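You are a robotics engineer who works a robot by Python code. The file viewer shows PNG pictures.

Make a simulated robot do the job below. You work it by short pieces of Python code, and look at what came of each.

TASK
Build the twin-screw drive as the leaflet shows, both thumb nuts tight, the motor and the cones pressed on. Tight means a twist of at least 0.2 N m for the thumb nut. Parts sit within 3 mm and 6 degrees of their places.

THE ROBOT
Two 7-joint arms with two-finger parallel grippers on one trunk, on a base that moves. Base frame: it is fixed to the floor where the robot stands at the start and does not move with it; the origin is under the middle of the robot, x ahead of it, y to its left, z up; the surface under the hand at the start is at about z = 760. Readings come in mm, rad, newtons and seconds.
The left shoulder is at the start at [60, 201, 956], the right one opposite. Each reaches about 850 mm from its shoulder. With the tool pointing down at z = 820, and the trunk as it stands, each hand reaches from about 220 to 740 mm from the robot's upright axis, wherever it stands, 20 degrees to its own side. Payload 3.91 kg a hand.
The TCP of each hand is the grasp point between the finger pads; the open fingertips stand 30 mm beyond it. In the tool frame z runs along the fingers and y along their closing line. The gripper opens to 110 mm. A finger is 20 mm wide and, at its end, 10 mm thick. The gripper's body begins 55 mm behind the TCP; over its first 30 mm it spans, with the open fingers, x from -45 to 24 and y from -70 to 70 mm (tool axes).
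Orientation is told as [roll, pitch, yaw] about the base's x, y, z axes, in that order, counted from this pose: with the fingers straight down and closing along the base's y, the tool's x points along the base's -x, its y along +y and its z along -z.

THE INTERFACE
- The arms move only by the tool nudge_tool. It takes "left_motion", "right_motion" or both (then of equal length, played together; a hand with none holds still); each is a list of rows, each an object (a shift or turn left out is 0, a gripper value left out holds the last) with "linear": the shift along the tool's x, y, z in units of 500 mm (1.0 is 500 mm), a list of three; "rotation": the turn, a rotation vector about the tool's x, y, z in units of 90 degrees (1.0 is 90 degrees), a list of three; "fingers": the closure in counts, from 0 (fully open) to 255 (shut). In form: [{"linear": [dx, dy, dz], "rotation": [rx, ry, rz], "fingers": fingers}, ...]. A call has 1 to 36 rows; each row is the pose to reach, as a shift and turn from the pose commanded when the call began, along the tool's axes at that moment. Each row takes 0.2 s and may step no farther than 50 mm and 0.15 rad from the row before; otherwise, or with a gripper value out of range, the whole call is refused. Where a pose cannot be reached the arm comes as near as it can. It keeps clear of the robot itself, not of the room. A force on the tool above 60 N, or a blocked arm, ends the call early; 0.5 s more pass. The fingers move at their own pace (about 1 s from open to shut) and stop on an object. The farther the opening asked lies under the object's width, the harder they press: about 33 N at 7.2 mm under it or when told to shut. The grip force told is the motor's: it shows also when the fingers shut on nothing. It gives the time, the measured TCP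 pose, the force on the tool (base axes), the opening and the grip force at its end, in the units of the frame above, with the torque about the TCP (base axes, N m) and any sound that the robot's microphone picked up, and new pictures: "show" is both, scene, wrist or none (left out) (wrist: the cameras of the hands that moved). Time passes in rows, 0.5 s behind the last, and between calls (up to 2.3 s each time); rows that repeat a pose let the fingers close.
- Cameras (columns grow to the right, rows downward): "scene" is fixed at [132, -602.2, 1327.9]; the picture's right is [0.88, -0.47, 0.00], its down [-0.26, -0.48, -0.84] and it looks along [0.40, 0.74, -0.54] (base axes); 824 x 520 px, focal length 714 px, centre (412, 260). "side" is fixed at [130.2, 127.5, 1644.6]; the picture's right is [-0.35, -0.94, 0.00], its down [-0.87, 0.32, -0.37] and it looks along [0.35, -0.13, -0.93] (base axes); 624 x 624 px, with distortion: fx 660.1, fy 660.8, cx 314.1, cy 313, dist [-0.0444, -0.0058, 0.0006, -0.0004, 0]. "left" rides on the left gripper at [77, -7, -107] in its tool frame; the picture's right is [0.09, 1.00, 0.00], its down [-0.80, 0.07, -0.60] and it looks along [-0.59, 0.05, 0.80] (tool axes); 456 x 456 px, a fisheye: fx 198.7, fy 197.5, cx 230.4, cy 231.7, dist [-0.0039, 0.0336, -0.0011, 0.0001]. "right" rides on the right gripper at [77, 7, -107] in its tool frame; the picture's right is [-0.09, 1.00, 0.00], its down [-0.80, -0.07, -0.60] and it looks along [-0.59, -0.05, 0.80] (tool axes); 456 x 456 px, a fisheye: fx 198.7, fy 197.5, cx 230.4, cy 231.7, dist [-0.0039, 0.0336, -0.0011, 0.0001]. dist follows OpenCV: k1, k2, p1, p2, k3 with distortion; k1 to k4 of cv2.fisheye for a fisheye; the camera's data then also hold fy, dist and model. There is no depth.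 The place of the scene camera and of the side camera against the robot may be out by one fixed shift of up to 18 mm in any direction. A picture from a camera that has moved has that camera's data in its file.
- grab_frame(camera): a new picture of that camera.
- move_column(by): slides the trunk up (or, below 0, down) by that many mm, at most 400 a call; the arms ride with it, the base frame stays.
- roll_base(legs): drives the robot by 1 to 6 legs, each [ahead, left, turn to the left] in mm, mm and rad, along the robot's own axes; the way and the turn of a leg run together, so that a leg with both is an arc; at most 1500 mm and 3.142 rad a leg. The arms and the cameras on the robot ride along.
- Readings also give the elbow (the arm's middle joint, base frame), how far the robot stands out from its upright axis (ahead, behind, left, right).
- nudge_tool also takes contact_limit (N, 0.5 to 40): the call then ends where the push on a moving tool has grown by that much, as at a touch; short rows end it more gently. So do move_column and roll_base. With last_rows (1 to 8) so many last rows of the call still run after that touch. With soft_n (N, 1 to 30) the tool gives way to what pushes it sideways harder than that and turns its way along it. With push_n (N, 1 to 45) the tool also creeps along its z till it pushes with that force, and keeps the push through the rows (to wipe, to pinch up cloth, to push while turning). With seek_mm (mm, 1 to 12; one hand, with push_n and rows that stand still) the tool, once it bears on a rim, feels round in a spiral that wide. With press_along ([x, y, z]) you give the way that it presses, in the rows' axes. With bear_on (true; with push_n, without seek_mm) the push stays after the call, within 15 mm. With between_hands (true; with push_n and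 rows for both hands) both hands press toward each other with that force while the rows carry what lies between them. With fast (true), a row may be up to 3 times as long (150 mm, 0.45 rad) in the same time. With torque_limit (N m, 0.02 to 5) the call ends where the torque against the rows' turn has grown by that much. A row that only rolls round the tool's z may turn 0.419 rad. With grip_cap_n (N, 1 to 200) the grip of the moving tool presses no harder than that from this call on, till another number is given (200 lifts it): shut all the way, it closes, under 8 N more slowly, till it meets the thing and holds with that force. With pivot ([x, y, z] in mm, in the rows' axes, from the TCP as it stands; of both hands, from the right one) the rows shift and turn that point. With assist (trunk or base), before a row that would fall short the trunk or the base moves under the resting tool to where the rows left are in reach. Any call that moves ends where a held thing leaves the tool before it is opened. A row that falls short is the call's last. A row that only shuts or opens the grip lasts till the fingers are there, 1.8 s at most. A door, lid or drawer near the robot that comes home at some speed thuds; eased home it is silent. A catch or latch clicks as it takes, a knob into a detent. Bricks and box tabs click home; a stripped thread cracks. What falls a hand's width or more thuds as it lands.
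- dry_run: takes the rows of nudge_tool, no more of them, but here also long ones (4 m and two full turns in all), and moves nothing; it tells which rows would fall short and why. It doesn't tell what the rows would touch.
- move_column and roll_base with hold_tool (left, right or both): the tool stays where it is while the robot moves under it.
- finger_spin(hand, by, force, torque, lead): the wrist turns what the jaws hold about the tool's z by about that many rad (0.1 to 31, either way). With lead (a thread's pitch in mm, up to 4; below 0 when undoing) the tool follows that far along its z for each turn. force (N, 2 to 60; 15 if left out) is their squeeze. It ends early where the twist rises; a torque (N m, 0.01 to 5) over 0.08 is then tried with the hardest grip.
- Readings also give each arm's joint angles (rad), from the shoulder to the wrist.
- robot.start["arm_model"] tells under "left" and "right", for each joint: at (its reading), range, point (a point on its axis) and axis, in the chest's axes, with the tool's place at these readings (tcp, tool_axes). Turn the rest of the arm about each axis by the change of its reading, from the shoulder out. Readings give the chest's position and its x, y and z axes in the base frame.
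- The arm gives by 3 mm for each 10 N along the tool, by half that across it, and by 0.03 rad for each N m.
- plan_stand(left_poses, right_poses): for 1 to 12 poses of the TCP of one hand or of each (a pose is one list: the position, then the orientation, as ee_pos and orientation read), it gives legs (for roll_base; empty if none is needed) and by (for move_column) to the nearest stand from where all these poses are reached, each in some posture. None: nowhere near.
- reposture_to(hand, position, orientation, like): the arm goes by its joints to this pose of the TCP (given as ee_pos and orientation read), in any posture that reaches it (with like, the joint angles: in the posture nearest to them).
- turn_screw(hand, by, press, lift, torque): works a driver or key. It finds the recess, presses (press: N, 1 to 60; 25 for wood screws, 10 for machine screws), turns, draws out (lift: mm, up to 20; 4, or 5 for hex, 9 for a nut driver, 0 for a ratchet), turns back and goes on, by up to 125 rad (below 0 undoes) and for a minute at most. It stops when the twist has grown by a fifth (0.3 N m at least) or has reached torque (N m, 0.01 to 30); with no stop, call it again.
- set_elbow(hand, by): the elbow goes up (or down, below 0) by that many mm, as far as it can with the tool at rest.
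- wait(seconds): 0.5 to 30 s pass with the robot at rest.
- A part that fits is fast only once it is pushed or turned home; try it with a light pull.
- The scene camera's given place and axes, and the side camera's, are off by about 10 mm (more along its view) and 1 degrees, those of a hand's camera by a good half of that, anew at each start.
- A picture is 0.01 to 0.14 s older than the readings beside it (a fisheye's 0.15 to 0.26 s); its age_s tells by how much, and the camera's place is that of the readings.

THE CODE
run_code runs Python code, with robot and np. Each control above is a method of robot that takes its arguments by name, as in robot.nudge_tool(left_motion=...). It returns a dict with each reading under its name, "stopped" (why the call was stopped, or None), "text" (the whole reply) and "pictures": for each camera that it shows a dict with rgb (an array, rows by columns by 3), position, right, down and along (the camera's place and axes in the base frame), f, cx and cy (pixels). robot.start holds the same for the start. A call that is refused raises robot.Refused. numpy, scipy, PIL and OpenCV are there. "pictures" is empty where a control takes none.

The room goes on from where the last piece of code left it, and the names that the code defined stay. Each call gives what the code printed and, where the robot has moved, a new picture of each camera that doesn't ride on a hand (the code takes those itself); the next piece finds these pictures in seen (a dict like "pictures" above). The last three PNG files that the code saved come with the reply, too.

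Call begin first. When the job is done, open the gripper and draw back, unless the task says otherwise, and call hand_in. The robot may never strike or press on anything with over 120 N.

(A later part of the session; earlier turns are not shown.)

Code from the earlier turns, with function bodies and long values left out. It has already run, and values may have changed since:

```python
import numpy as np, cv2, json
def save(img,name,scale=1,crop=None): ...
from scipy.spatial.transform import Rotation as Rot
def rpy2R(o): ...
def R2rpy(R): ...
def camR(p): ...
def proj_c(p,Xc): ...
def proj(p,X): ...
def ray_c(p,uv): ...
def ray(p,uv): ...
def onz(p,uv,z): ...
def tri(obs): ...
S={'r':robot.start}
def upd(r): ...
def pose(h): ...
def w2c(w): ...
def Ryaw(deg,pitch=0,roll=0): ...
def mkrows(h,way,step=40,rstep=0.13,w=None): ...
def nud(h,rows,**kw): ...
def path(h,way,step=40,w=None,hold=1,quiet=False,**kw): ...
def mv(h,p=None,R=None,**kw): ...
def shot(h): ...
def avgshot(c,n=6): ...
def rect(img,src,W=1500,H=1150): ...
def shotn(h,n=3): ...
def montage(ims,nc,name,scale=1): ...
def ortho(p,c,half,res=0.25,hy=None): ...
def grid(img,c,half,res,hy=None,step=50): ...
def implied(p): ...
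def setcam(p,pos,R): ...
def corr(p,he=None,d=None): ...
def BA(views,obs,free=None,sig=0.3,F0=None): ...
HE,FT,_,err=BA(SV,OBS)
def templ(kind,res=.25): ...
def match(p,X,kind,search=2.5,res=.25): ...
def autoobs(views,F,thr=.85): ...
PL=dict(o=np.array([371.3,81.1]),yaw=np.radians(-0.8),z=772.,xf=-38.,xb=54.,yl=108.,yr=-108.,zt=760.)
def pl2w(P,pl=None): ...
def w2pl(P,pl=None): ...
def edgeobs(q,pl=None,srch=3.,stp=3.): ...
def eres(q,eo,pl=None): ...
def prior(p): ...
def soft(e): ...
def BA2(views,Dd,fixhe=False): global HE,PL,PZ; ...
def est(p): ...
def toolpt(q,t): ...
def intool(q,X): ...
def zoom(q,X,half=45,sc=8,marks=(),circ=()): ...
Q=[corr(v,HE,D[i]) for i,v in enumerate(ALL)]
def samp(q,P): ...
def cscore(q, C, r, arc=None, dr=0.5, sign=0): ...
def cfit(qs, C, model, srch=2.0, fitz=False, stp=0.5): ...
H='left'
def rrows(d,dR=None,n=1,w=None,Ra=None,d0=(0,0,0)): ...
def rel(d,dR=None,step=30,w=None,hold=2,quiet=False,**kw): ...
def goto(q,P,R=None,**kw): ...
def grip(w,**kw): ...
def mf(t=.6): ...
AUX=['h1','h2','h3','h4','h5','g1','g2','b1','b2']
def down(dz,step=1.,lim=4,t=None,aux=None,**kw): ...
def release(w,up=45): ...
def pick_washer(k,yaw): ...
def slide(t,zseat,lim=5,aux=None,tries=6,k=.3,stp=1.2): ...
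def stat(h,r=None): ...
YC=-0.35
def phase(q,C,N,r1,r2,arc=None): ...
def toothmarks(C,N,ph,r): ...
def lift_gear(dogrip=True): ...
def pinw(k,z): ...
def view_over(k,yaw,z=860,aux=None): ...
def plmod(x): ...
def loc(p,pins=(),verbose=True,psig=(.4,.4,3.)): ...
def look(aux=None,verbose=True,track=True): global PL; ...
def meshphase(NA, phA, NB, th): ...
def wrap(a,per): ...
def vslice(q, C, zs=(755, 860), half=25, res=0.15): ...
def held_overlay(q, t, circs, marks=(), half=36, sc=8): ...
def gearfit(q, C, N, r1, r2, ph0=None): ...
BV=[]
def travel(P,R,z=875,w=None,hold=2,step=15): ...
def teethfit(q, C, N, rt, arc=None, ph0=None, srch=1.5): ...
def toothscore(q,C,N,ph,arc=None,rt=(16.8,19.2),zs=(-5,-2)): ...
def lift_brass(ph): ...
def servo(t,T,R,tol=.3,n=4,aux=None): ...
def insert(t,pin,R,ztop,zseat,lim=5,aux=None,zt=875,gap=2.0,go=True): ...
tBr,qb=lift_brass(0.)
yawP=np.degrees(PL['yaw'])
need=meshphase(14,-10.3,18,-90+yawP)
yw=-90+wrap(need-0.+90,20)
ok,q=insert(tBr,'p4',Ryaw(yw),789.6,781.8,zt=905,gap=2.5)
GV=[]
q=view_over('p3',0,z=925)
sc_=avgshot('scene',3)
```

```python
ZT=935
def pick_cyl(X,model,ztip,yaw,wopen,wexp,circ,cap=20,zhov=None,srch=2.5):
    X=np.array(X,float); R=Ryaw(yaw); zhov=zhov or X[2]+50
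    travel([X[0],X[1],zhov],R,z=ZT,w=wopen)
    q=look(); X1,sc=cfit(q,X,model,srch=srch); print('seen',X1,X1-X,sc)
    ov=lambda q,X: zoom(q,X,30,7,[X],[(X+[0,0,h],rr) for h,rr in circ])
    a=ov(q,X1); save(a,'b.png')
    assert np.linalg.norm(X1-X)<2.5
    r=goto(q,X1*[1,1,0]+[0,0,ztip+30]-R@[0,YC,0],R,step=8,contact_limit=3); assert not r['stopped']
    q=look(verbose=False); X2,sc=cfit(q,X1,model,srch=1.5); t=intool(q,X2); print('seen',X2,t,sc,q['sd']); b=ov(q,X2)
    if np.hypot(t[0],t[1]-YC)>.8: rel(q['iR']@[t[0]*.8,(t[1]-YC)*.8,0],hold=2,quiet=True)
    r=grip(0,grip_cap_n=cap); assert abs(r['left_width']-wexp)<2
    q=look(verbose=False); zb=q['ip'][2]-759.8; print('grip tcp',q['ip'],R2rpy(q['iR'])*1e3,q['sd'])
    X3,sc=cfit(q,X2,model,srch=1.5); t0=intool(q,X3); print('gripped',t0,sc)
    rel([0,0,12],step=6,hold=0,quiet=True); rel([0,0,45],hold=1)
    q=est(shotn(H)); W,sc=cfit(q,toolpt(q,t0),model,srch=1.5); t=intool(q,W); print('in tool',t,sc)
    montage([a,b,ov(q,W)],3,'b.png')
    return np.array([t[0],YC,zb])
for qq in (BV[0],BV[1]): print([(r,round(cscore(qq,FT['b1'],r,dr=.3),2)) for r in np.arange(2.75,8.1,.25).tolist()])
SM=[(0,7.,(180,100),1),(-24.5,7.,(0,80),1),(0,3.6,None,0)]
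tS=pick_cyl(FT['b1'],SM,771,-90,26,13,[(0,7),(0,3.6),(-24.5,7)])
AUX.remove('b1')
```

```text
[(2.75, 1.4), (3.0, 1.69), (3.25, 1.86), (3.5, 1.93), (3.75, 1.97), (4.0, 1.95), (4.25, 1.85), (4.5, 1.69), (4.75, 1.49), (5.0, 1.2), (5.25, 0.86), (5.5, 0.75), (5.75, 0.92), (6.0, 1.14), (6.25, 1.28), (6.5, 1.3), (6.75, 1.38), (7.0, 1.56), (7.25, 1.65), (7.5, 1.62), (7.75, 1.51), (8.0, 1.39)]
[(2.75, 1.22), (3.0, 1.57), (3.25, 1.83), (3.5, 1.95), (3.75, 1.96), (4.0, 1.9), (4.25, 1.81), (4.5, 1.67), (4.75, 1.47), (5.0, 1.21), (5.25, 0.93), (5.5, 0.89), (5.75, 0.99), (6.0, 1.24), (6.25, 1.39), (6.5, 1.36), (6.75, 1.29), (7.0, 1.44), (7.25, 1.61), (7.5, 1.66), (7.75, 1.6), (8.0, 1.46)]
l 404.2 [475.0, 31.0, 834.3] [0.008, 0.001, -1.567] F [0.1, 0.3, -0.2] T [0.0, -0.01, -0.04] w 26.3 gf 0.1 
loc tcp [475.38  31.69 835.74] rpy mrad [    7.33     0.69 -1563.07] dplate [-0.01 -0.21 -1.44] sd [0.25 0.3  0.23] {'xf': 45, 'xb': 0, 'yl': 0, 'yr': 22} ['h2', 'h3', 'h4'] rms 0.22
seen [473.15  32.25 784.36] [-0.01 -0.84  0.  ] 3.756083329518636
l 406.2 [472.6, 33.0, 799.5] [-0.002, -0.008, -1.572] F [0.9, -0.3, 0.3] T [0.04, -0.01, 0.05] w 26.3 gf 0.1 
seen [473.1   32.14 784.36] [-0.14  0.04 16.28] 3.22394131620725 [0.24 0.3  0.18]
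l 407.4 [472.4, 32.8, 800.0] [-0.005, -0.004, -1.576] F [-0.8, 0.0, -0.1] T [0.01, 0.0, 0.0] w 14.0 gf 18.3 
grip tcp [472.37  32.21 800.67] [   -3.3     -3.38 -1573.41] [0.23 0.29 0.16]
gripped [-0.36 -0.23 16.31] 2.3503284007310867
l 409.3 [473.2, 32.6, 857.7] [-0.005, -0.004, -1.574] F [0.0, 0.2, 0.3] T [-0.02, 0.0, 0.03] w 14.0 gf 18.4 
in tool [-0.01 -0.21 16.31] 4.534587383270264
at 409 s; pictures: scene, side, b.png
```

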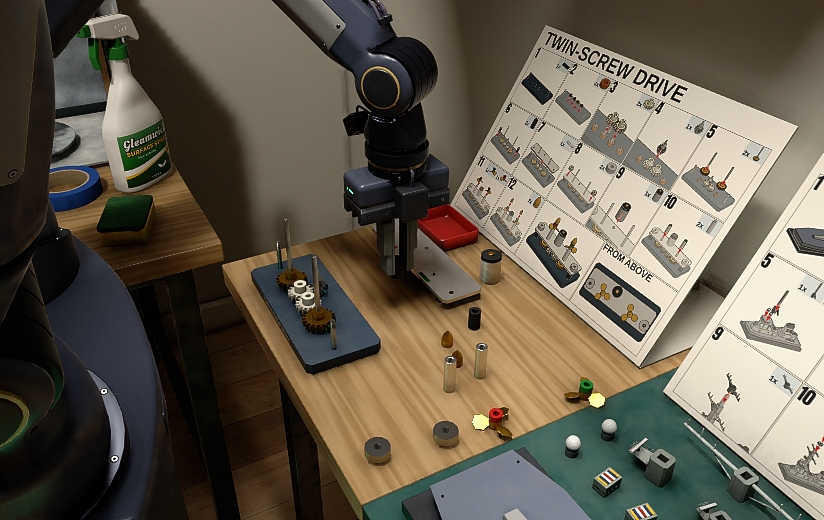

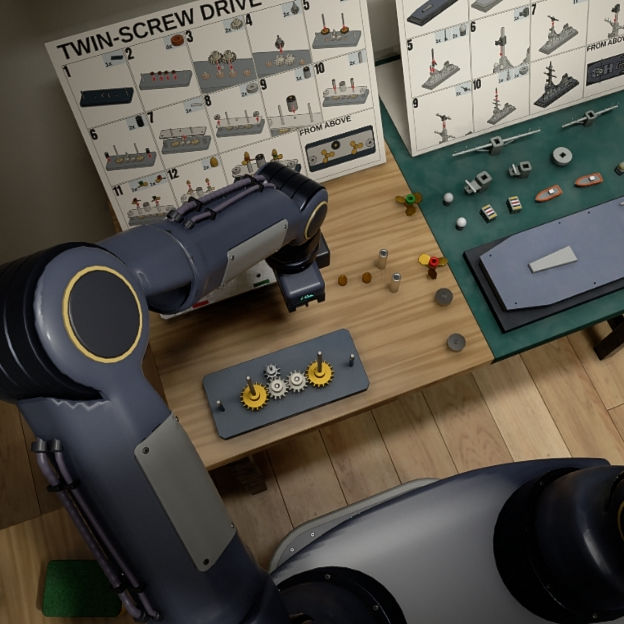

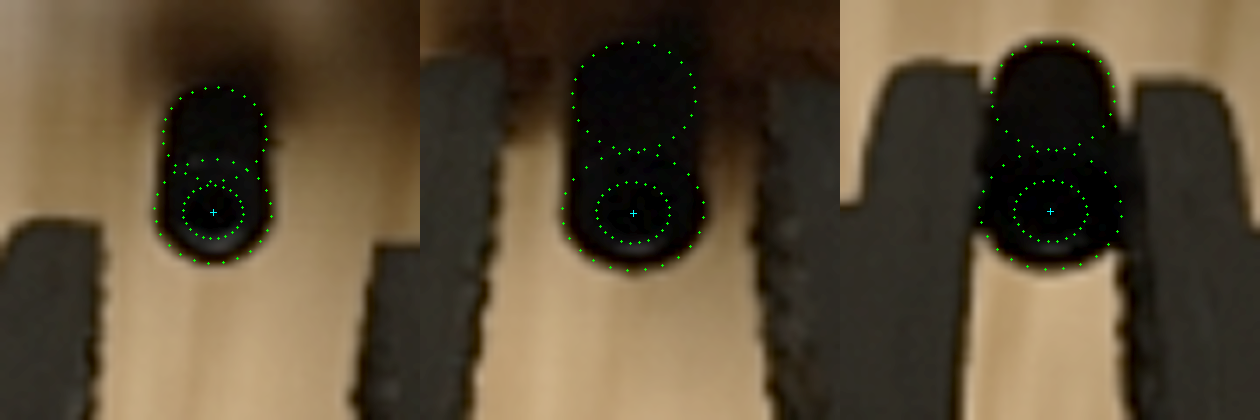

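```python
PINV=[]
ok,q=insert(tS,'sL',Ryaw(90),817.5,775.7,zt=ZT,gap=2.5); print(ok)
save(zoom(q,pinw('sL',800),50,8),'a.png')
```

```text
l 417.9 [371.0, 171.0, 867.3] [-0.002, 0.002, 1.578] F [-1.2, -0.6, -0.1] T [-0.01, 0.01, -0.01] w 14.0 gf 18.0 
 servo err [ 1.89  1.55 -7.24] rot mrad [ 1.91  3.2  -6.41] sd [0.1  0.18 0.16]
 servo err [ 0.55 -0.53  0.65] rot mrad [0.26 2.35 2.5 ] sd [0.09 0.17 0.15]
 servo err [-0.51 -0.86  1.3 ] rot mrad [0.52 2.57 1.41] sd [0.09 0.17 0.15]
 servo err [ 0.48  0.54 -0.68] rot mrad [0.94 1.36 1.66] sd [0.09 0.19 0.15]
 ->tcp [371.97 172.93 853.9 ] F [-0.03  0.17  0.03] T [-0.01, 0.0, 0.03] w 14.0 pt(plate) [ -0.14  92.65 813.03]
 .. [  0.29  92.73 793.17] F [-1.39  3.43  1.2 ] 
 .. [  0.49  92.79 778.35] F [-0.57  0.59 -0.01] 
 .. [ -0.01  92.92 774.77] F [0.17 0.02 1.33] 
 .. [ -0.01  93.17 774.72] F [0.98 2.45 4.93] 
l 437.0 [371.9, 174.2, 816.0] [-0.001, 0.001, 1.57] F [0.6, 0.2, 1.3] T [0.03, -0.01, 0.02] w 14.0 gf 18.7 stopped in row 3 (left hand): the force on the tool changed by as much as was asked
 .. [ -0.02  92.64 774.74] F [ 0.26 -0.4   1.91] stopped
True
at 438 s; pictures: scene, side, a.png
```

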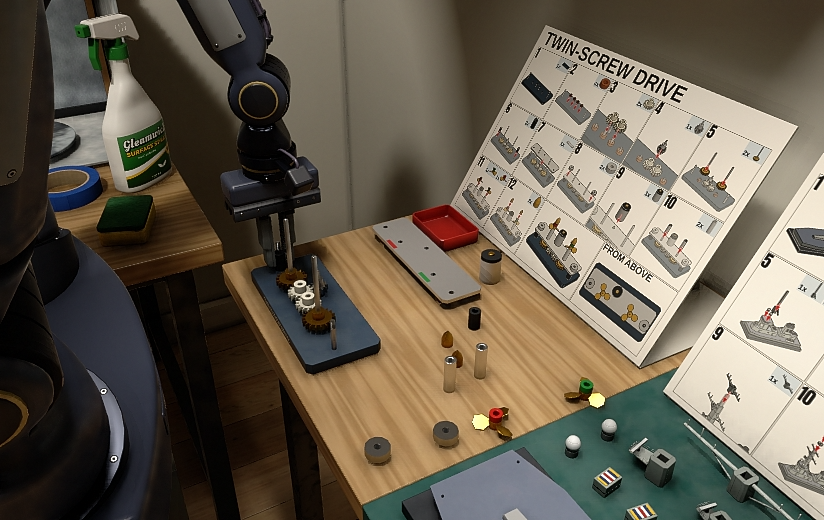

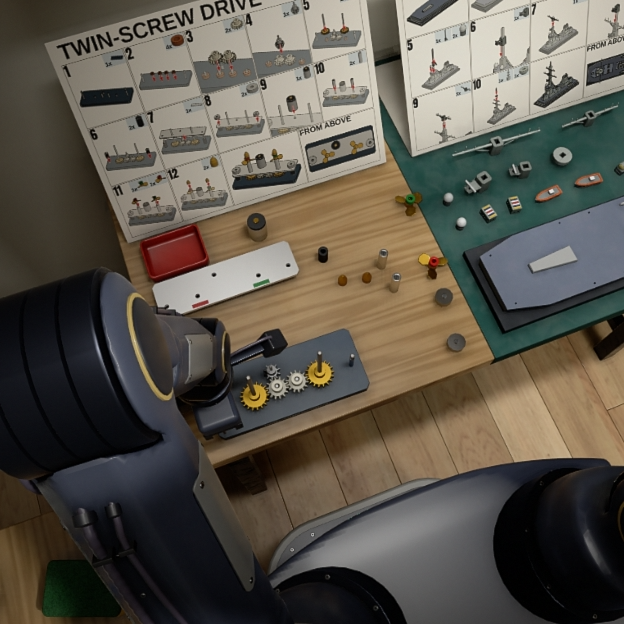

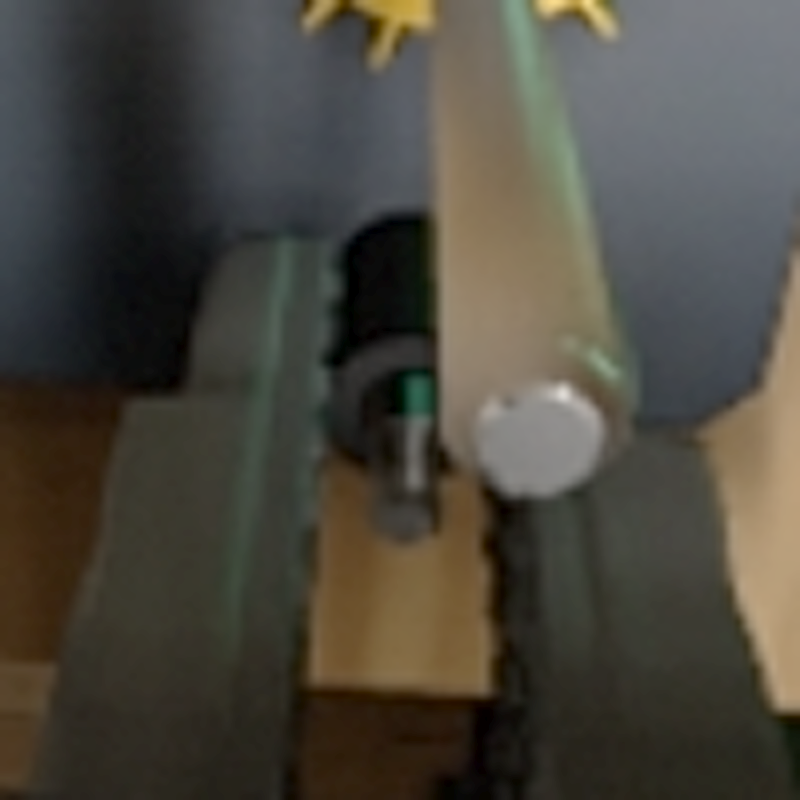

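```python
release(22,60)
tS=pick_cyl(FT['b2'],SM,771,-90,26,14,[(0,7),(0,3.6),(-24.5,7)])
AUX.remove('b2')
```

```text
l 438.5 [372.5, 174.9, 815.6] [0.0, 0.001, 1.57] F [-1.0, 0.1, -0.2] T [0.04, -0.02, 0.0] w 21.8 gf 0.1 
l 449.9 [542.4, -35.3, 833.9] [-0.006, -0.004, -1.572] F [-0.2, -1.1, 0.3] T [0.0, -0.02, 0.03] w 26.2 gf 0.0 
loc tcp [542.67 -34.58 833.68] rpy mrad [   -5.52    -3.85 -1572.06] dplate [-0.09  0.25  0.76] sd [0.41 0.44 0.33] {'xf': 6, 'xb': 0, 'yl': 0, 'yr': 24} ['h4', 'h5'] rms 0.09
seen [542.37 -36.07 784.17] [-0.58 -0.34  0.  ] 3.51515664656957
l 451.8 [542.8, -36.6, 800.5] [0.007, -0.001, -1.574] F [0.4, 0.0, 0.0] T [0.01, -0.03, 0.0] w 26.2 gf 0.0 
seen [542.05 -36.44 784.17] [ 0.61 -1.46 16.17] 2.676584760348002 [0.42 0.42 0.29]
l 453.7 [542.6, -37.2, 801.9] [0.004, 0.003, -1.572] F [-0.3, 0.1, 2.1] T [-0.05, 0.03, 0.01] w 13.1 gf 20.3 
grip tcp [542.76 -36.44 801.29] [    3.51     2.71 -1573.26] [0.4  0.43 0.28]
gripped [-0.53 -0.2  17.12] 2.29117984076341
l 455.6 [542.1, -36.0, 858.1] [0.002, 0.004, -1.572] F [0.4, -0.6, 0.0] T [-0.02, 0.02, -0.02] w 13.1 gf 20.6 
in tool [-0.19 -0.2  17.12] 4.371429204940796
at 456 s; pictures: scene, side, b.png
```

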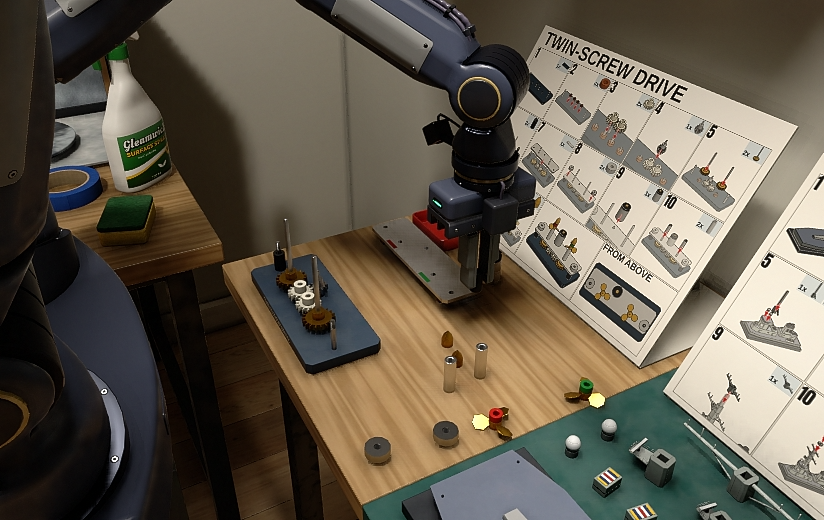

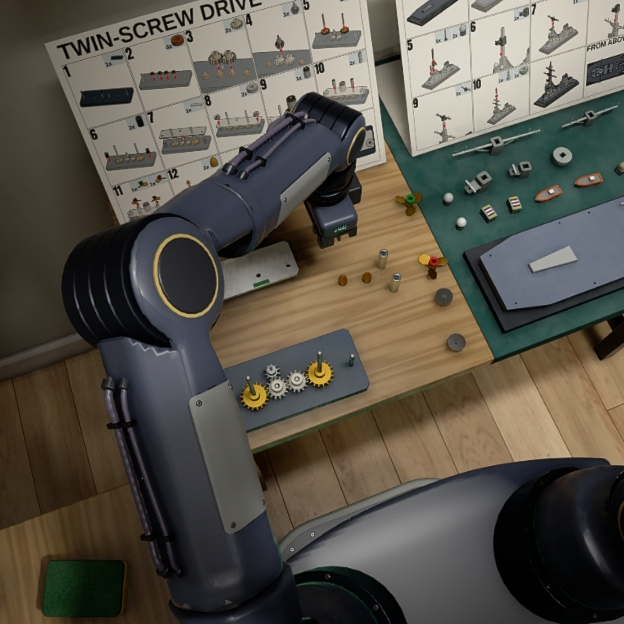

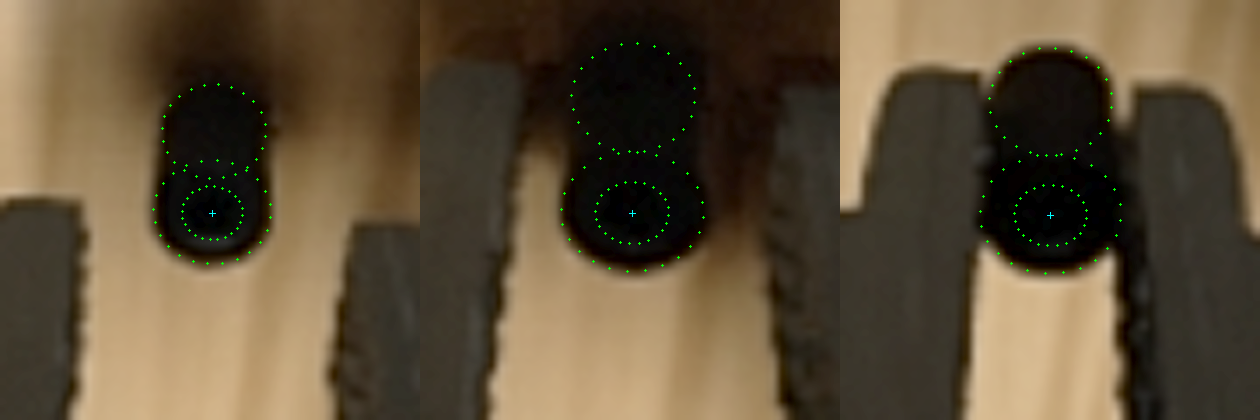

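```python
tS=tS+[.25,0,-.5]
ok,q=insert(tS,'sR',Ryaw(-90),817.5,775.6,zt=ZT,gap=2.5); print(ok)
if ok:
    release(22,60)
    travel([440,70,930],Ryaw(0),z=ZT); GV=[look()]
    travel([550,110,880],Ryaw(-90),z=ZT,w=90); q=look(); qT=q
    save(q['rgb'],'a.png',2)
    save(grid(ortho(q,[555,110,777.2],70,.2,130),[555,110],70,.2,130,step=10),'b.png')
```

```text
l 459.6 [371.0, -12.3, 868.8] [0.004, -0.002, -1.572] F [-0.2, 0.0, -0.3] T [-0.01, 0.01, 0.02] w 13.1 gf 20.3 
 servo err [-1.73  0.76 -7.58] rot mrad [2.59 2.81 2.76] sd [0.11 0.16 0.23]
 servo err [ 0.02 -0.16 -0.76] rot mrad [2.43 3.63 1.5 ] sd [0.1  0.16 0.23]
 ->tcp [369.7  -10.87 854.55] F [-0.16 -0.21  0.52] T [-0.05, 0.03, -0.02] w 13.1 pt(plate) [  0.48 -92.22 813.56]
 .. [  0.02 -92.28 793.23] F [-0.15  0.05  0.05] 
 .. [ -0.41 -92.42 778.94] F [ 0.32  0.26 -0.51] 
l 473.9 [369.0, -11.1, 817.1] [0.004, -0.002, -1.572] F [-0.8, -0.1, 0.6] T [0.03, -0.02, 0.0] w 13.1 gf 20.3 stopped in row 7 (left hand): the force on the tool changed by as much as was asked
 .. [ -0.   -92.13 776.06] F [-0.3  -0.31  0.05] stopped
True
l 475.2 [369.3, -10.9, 817.2] [0.002, -0.002, -1.572] F [-0.3, 0.2, -0.2] T [0.04, 0.01, 0.01] w 22.4 gf 0.1 
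l 482.2 [440.5, 70.4, 929.1] [-0.002, 0.004, 0.002] F [0.1, 0.2, -0.2] T [0.0, -0.02, 0.0] w 22.4 gf 0.0 
loc tcp [439.65  71.19 928.76] rpy mrad [-2.66  5.08  3.44] dplate [0.32 0.13 2.03] sd [0.15 0.2  0.13] {'xf': 54, 'xb': 66, 'yl': 18, 'yr': 21} ['h1', 'h4'] rms 0.14
l 487.6 [552.2, 109.2, 877.6] [-0.001, 0.001, -1.57] F [0.7, -0.5, 0.1] T [0.0, 0.0, -0.02] w 90.5 gf 0.0 
loc tcp [552.01 109.99 879.59] rpy mrad [   -2.39     0.21 -1569.58] dplate [-0.08 -0.49 -0.57] sd [0.37 0.33 0.33] {'xf': 41, 'xb': 0, 'yl': 25, 'yr': 0} ['h1', 'h2', 'h3', 'h4'] rms 0.40
at 488 s; pictures: scene, side, a.png, b.png
```

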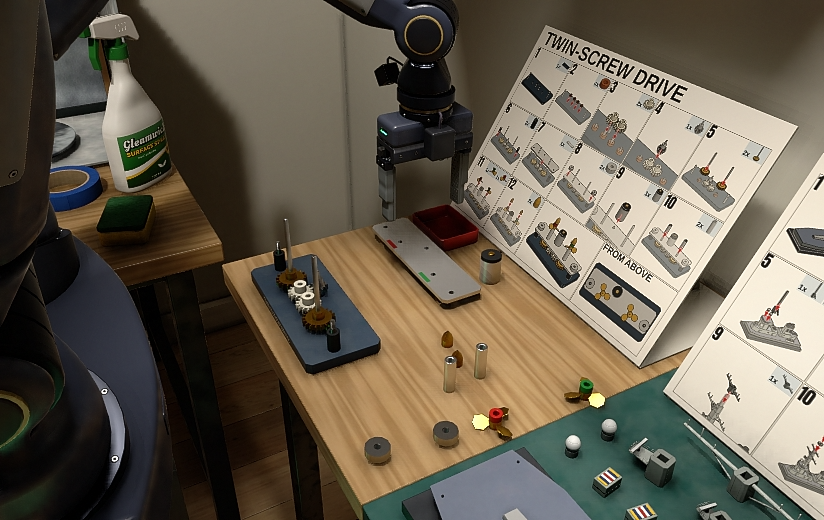

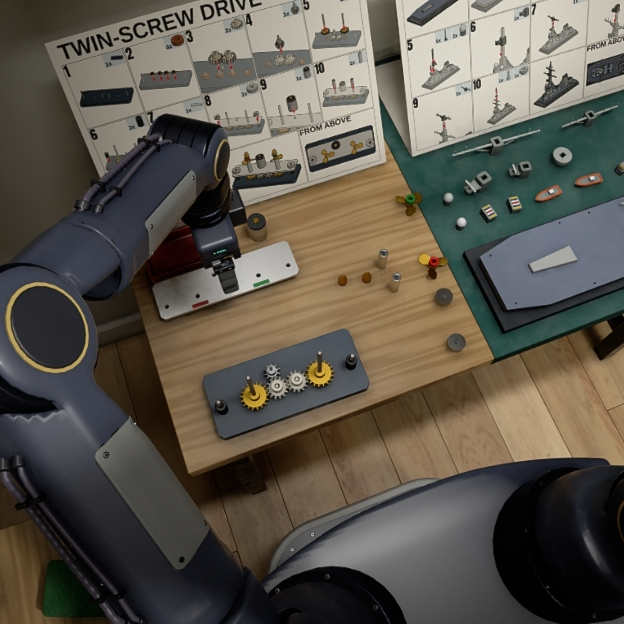

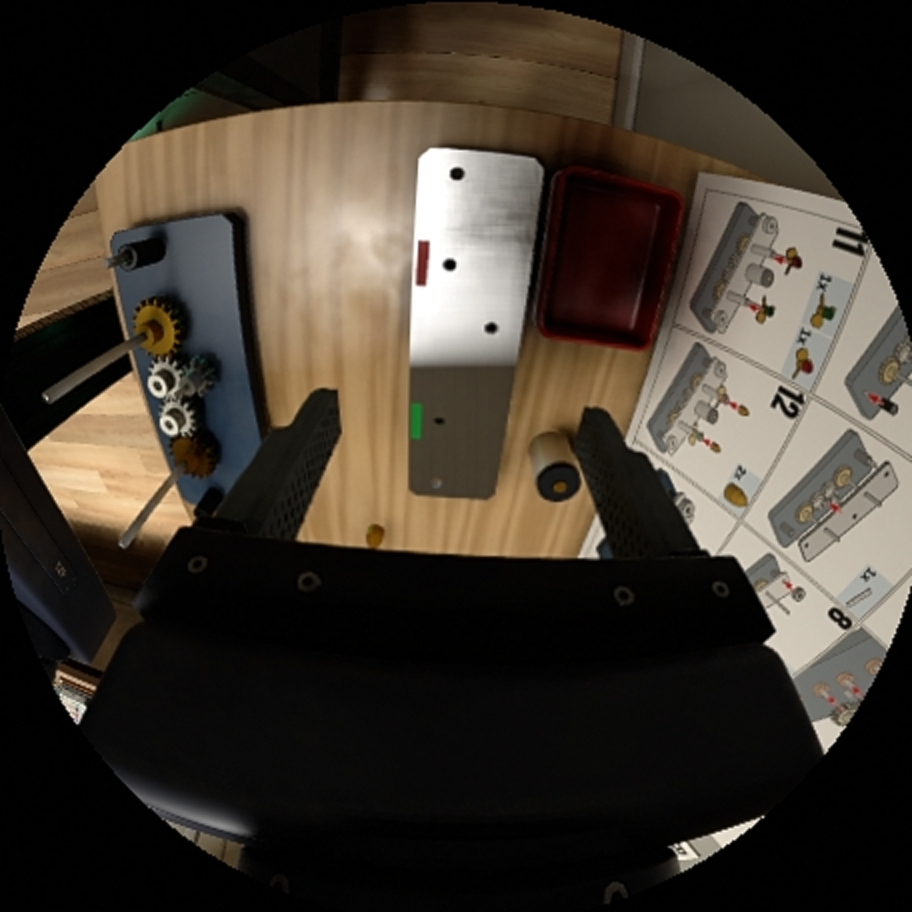

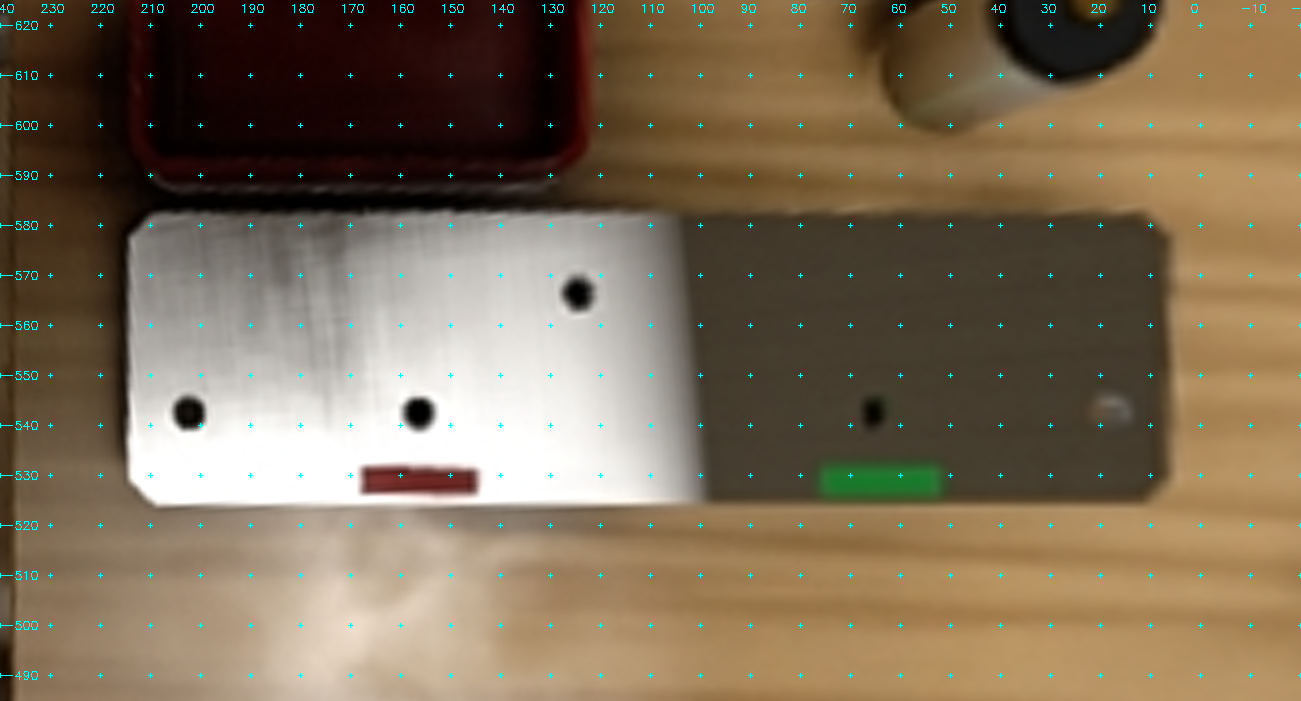

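```python
def planeview(q,x,ys=(225,-5),zs=(750,795),res=.14):
    y=np.arange(ys[0],ys[1],-res); z=np.arange(zs[1],zs[0],-res); Y,Z=np.meshgrid(y,z); P=np.stack([x+0*Y,Y,Z],-1)
    uv=proj(q,P.reshape(-1,3)).astype(np.float32).reshape(*Y.shape,2); a=cv2.remap(q['rgb'],uv[...,0],uv[...,1],cv2.INTER_CUBIC)
    a=(255*(a/255.)**.55).astype(np.uint8)
    for zz in range(int(np.ceil(zs[0]/5)*5),int(zs[1])+1,5):
        v=int(round((zs[1]-zz)/res)); cv2.putText(a,str(zz),(2,v+4),0,.35,(0,255,255),1)
        for u in range(40,a.shape[1],100): cv2.drawMarker(a,(u,v),(0,255,255),cv2.MARKER_CROSS,5,1)
    return a
save(np.vstack([planeview(Q[15],524.5),planeview(Q[16],524.5),planeview(Q[13],524.5)]),'a.png')
a=avgshot('scene',4); save((255*(a/255.)**.6).astype(np.uint8),'b.png',8,(365,200,515,320))
```

```text
at 488 s; pictures: a.png, b.png
```

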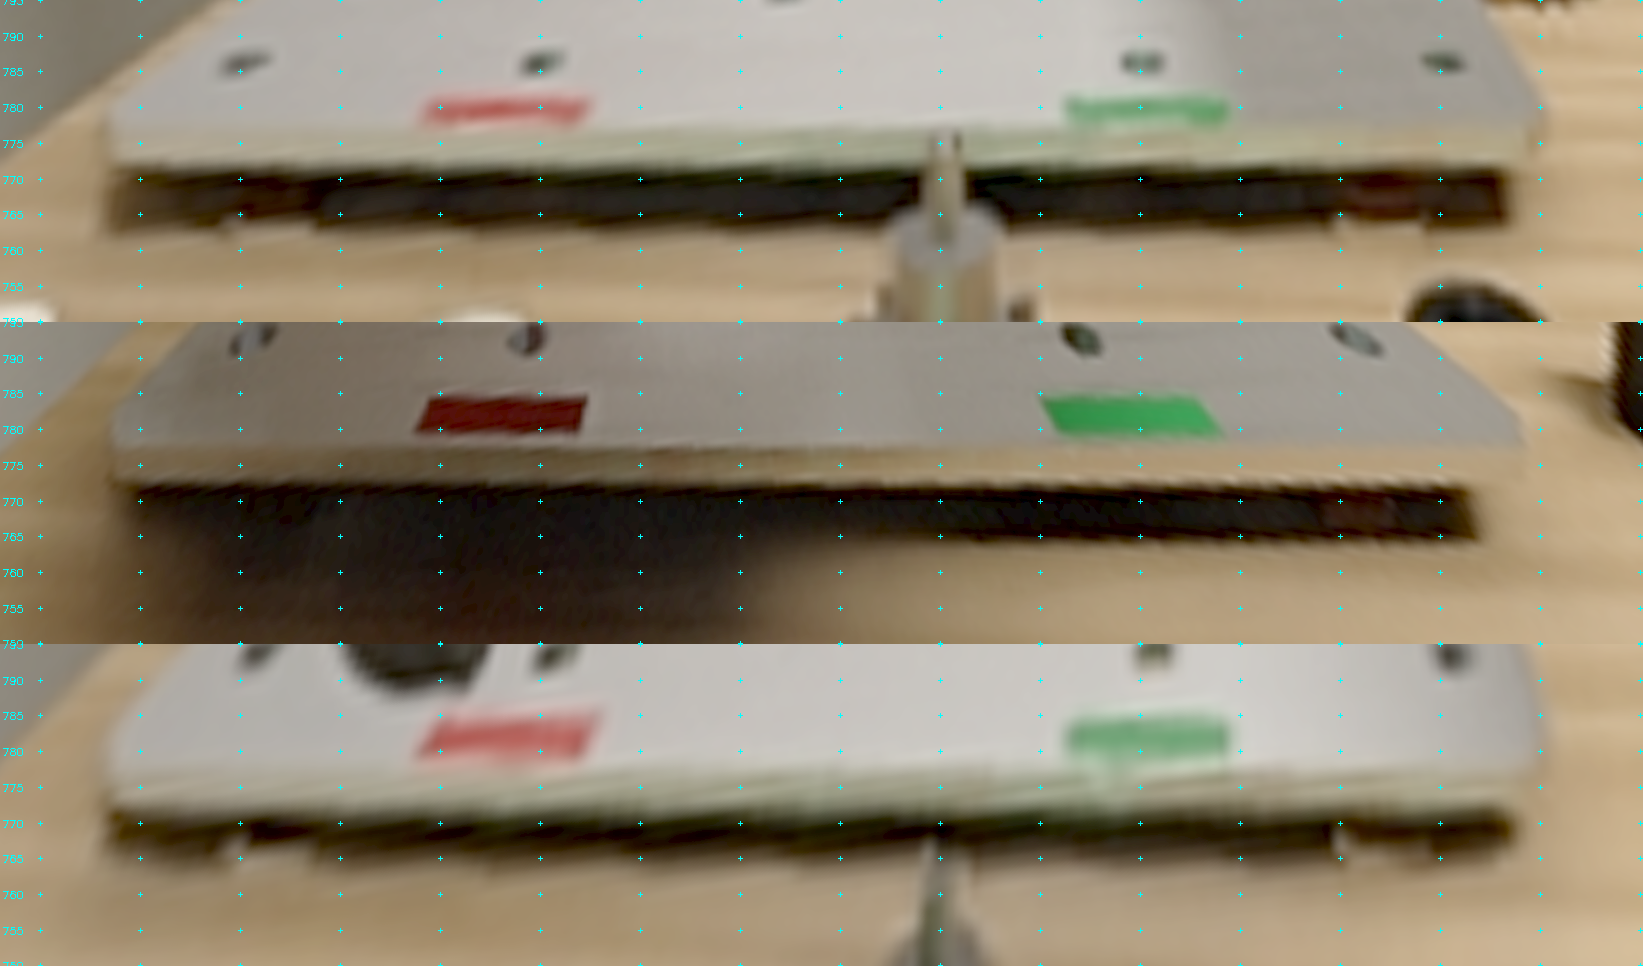

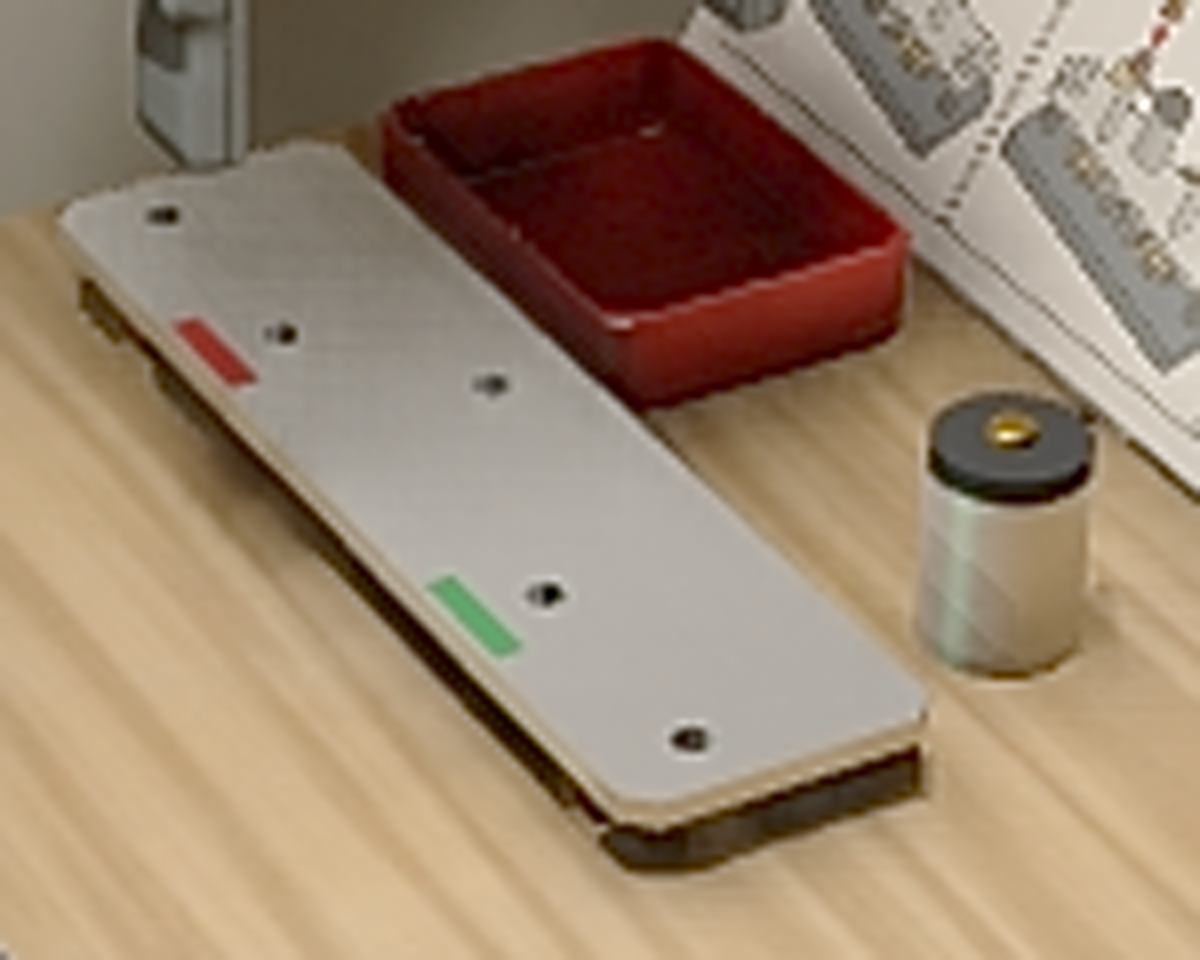

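```python
R=Ryaw(-89.88); grip(74)
r=goto(qT,[553.85,106.5,825],R,step=15,contact_limit=3)
q=look(); print(S['r']['left_joint angles'])
r=goto(q,[553.85,106.5,798],R,step=5,contact_limit=3); assert not r['stopped']
q=look(); save(q['rgb'],'a.png',2)
for k in ['h1','h2','h3','h4','h5']: print(k,intool(q,FT[k]))
```

```text
l 488.6 [552.0, 109.4, 877.3] [0.001, -0.005, -1.57] F [0.3, -0.1, -0.5] T [0.0, 0.0, 0.0] w 74.5 gf 0.1 
l 491.4 [554.9, 106.9, 824.6] [0.001, -0.003, -1.57] F [0.5, 0.5, 0.2] T [0.02, 0.0, 0.01] w 74.5 gf 0.0 
loc tcp [554.29 106.45 824.28] rpy mrad [    2.03    -2.73 -1567.74] dplate [-0.06 -0.09  0.15] sd [0.4  0.41 0.33] {'xf': 3, 'xb': 0, 'yl': 10, 'yr': 0} ['h1', 'h2'] rms 0.15
[0.012, 1.028, 0.293, 1.386, -0.756, 0.956, -0.909]
l 493.2 [553.6, 107.2, 798.8] [0.001, -0.003, -1.57] F [0.3, 0.7, 0.3] T [-0.01, -0.03, -0.02] w 74.5 gf 0.1 
loc tcp [553.47 107.1  798.97] rpy mrad [    2.27    -2.26 -1568.21] dplate [-0.    0.04  0.06] sd [0.41 0.55 0.32] {'xf': 2, 'xb': 0, 'yl': 1, 'yr': 0} ['h1', 'h2'] rms 1.03
h1 [ 95.22 -11.03  21.47]
h2 [ 49.35 -10.92  21.69]
h3 [17.32 13.01 21.66]
h4 [-42.65 -10.98  21.76]
h5 [-88.49 -11.12  22.08]
at 493 s; pictures: scene, side, a.png
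```

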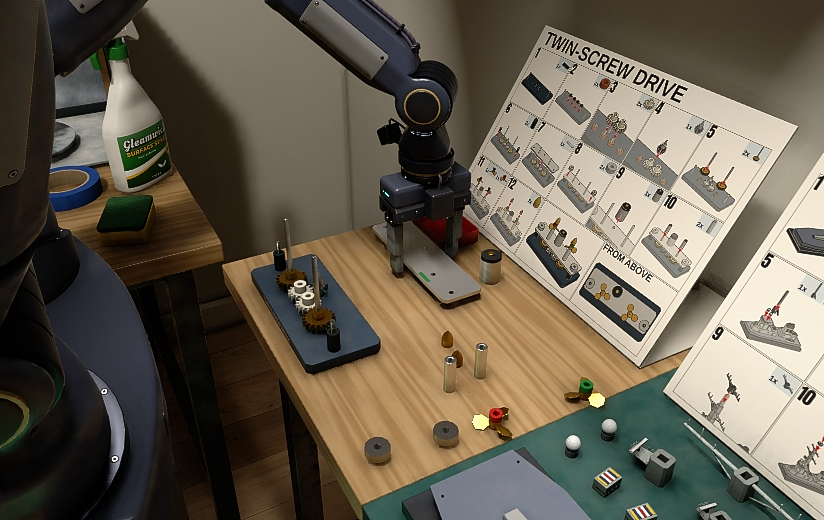

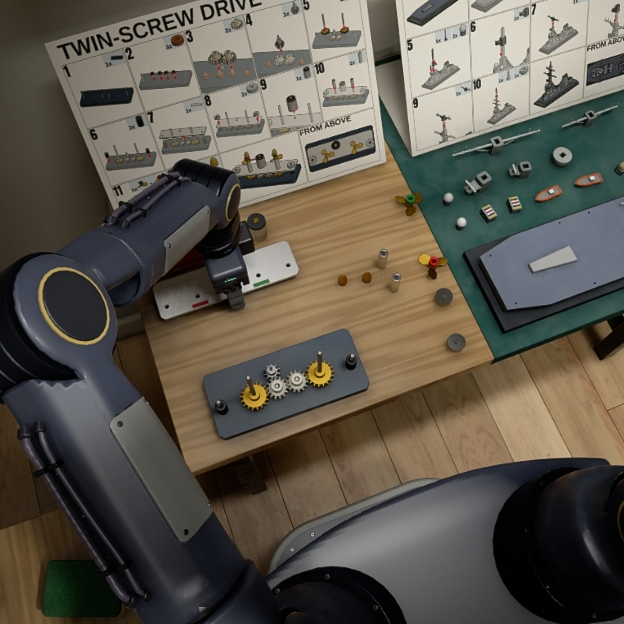

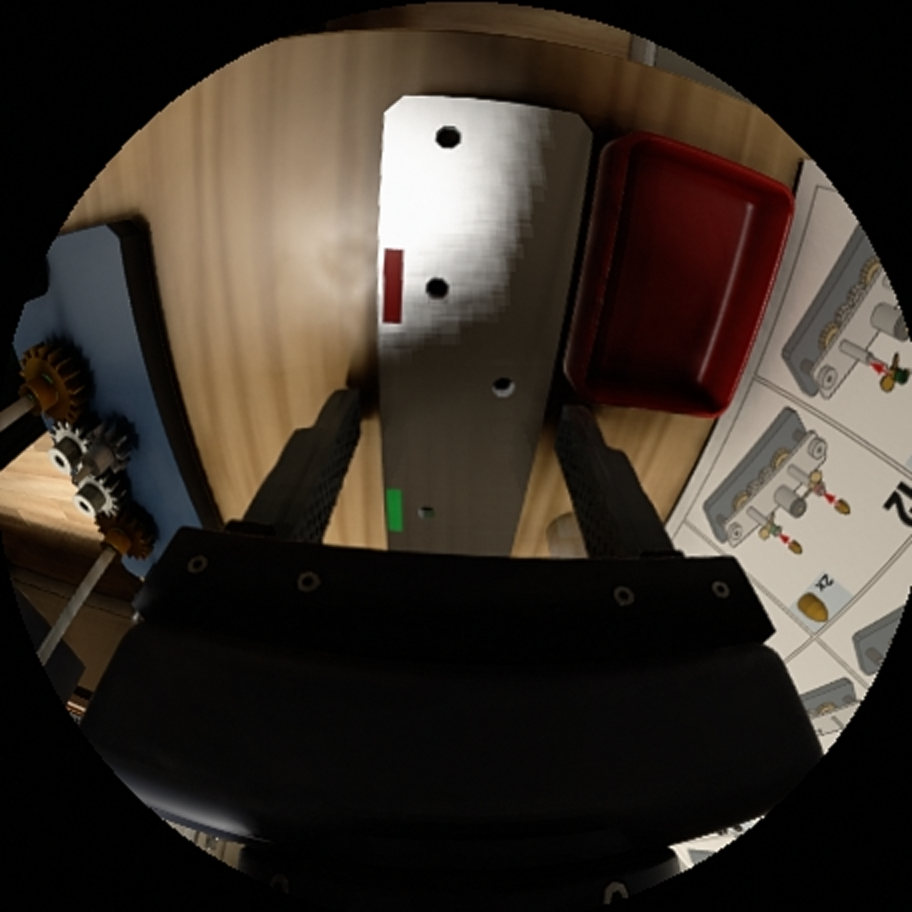

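```python
rel([0,0,-.8],hold=1,quiet=True)
r=grip(0,grip_cap_n=200); qa=look()
rel([0,0,10],step=3,hold=1); print(mf()); rel([-10,0,50],step=15,hold=2)
AUX=[]
TPH={'h1':(0,92),'h2':(0,46),'h3':(24,14),'h4':(0,-46),'h5':(0,-92)}
def tp_meas(q,z0=21.,show=True):
    out={}; ims=[]
    for k in ['h1','h2','h3','h4']:
        t=np.array([TPH[k][1]+3.4,TPH[k][0]-11.3,z0]); X=toolpt(q,t)
        W,sc=cfit(q,X,[(0,3.4,None,0)],srch=1.5); out[k]=intool(q,W); print(k,out[k],round(sc,2))
        ims.append(zoom(q,W,12,14,[W],[(W,3.4)]))
    if show: montage(ims,4,'b.png')
    return out
print([intool(qa,FT[k]) for k in('h1','h2','h3')])
oa=tp_meas(qa,show=False)
qb=est(shotn(H)); ob=tp_meas(qb); save(qb['rgb'],'a.png',2)
```

```text
l 495.2 [553.2, 106.4, 798.4] [0.002, 0.003, -1.572] F [0.1, -0.8, 0.2] T [-0.15, 0.05, 0.0] w 57.5 gf 33.1 
loc tcp [553.61 107.41 798.09] rpy mrad [    2.01     1.81 -1568.6 ] dplate [-0.01  0.05  0.03] sd [0.41 0.55 0.31] {'xf': 2, 'xb': 0, 'yl': 1, 'yr': 0} ['h1', 'h2'] rms 0.58
l 496.3 [552.6, 107.2, 807.1] [0.003, 0.005, -1.571] F [0.0, 0.1, -2.5] T [0.01, 0.03, 0.0] w 57.5 gf 32.7 
[-0.01 -0.04 -1.26]
l 498.2 [542.8, 107.4, 859.2] [0.001, 0.005, -1.571] F [0.5, 0.0, -1.0] T [0.0, 0.0, -0.01] w 57.5 gf 33.1 
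[array([ 94.81, -11.2 ,  20.98]), array([ 48.95, -11.07,  21.01]), array([16.93, 12.87, 20.85])]
h1 [ 94.93 -11.16  21.  ] 3.87
h2 [ 48.88 -11.21  21.  ] 3.11
h3 [16.65 12.82 21.  ] 2.0
h4 [-43.23 -11.57  21.  ] 1.35
h1 [ 94.93 -11.2   21.  ] 3.46
h2 [ 48.77 -11.2   21.  ] 2.71
h3 [16.71 12.92 21.  ] 1.61
h4 [-42.68 -10.89  21.  ] 1.33
at 498 s; pictures: scene, side, b.png, a.png
```

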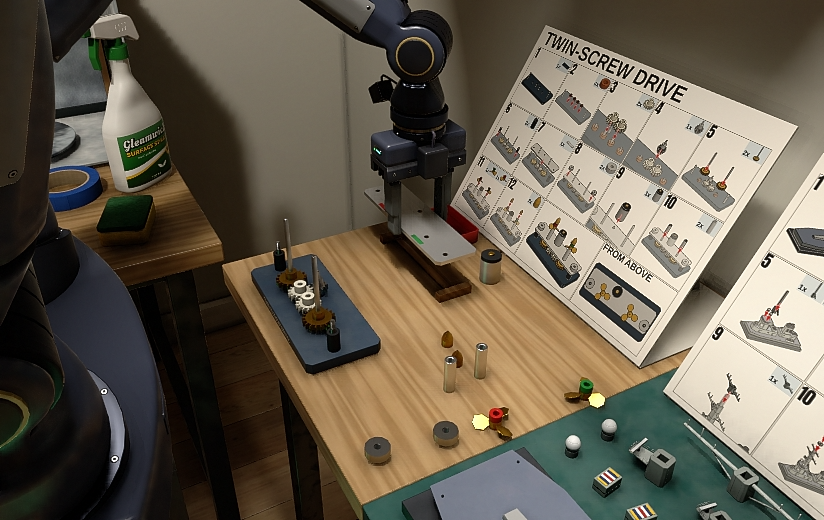

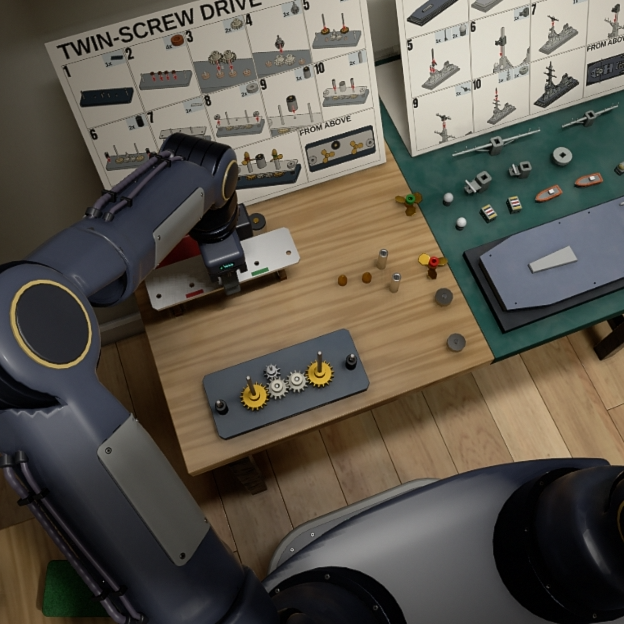

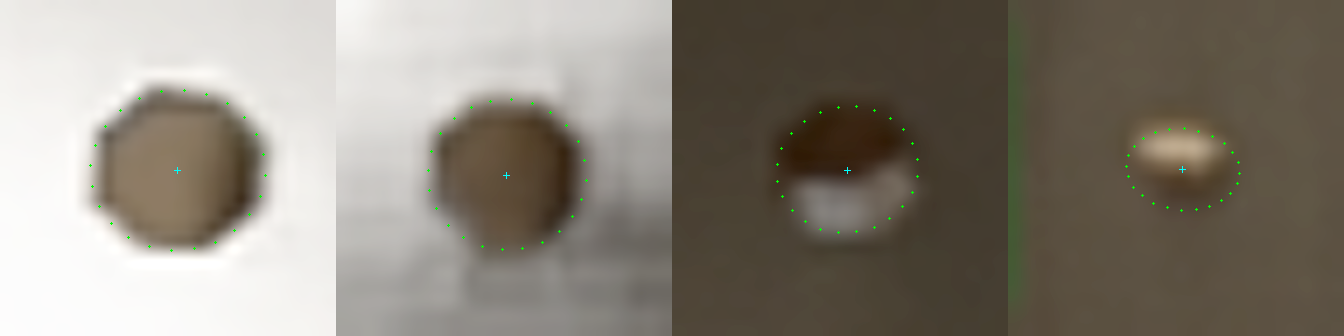

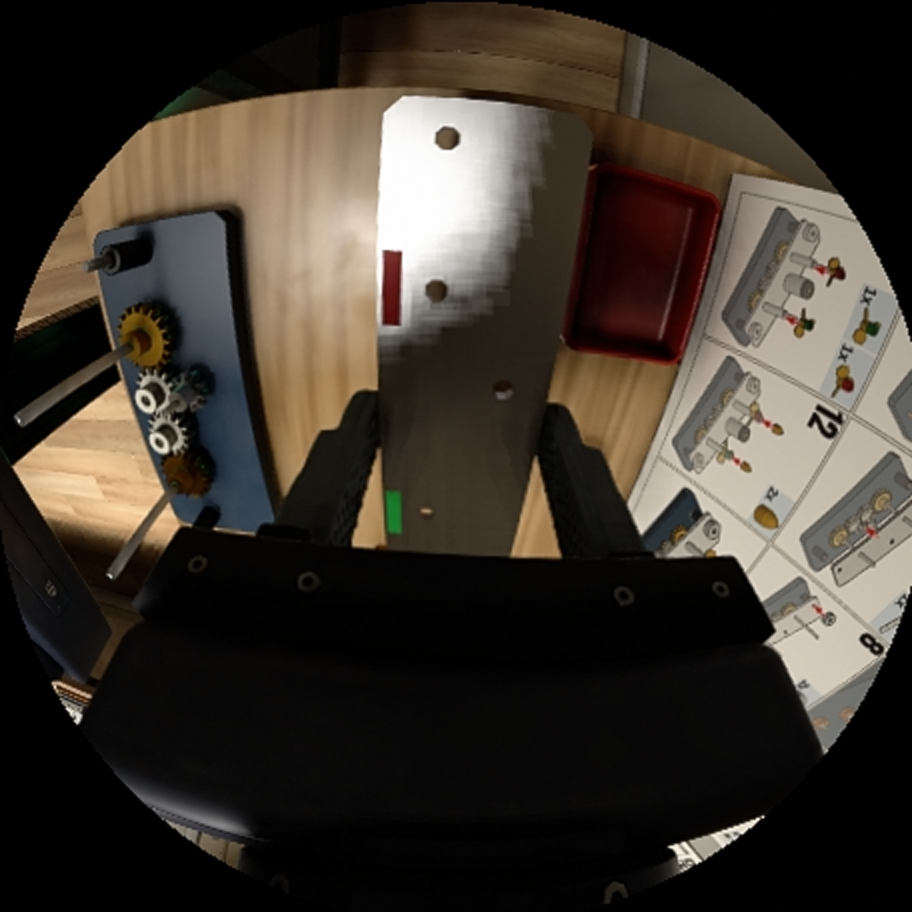

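```python
tT=np.array([2.85,-11.2,26.])
Rt=Ryaw(-90+np.degrees(PL['yaw']))
def tgtT(z): return pl2w([0,0,z])[0]
TV=[]
P=tgtT(892)-Rt@tT
travel(P+[70,0,0],Rt,z=925); TV.append(look(track=False))
mv(H,P+[35,0,0],Rt,hold=2); TV.append(look(track=False))
mv(H,P,Rt,hold=2); TV.append(look(track=False))
montage([v['rgb'][:300] for v in TV],2,'a.png',2)
```

```text
l 501.3 [452.5, 77.8, 920.5] [-0.001, 0.0, -1.587] F [-0.3, 0.8, -1.8] T [-0.04, -0.04, 0.01] w 57.5 gf 32.8 
loc tcp [452.58  77.94 919.85] rpy mrad [   -0.71    -0.26 -1585.8 ] dplate [-0.09  0.14 -0.43] sd [0.35 0.25 0.65] {'xf': 51, 'xb': 0, 'yl': 19, 'yr': 0} [] rms 0.18
l 502.1 [416.5, 78.1, 917.0] [-0.001, 0.0, -1.587] F [0.4, 0.0, -1.2] T [-0.03, 0.01, 0.0] w 57.5 gf 32.2 
loc tcp [416.65  78.64 916.82] rpy mrad [   -1.16    -0.62 -1586.39] dplate [ 0.18  0.06 -0.69] sd [0.27 0.26 0.67] {'xf': 48, 'xb': 0, 'yl': 7, 'yr': 0} [] rms 0.16
l 503.1 [382.2, 78.6, 918.5] [0.002, 0.002, -1.577] F [0.4, 0.2, -1.8] T [-0.01, -0.02, 0.04] w 57.5 gf 32.7 
loc tcp [382.58  78.65 918.69] rpy mrad [    1.94     1.28 -1578.04] dplate [0. 0. 0.] sd [0.81 0.81 0.7 ] {'xf': 0, 'xb': 0, 'yl': 0, 'yr': 0} [] rms 0.00
at 503 s; pictures: scene, side, a.png
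```

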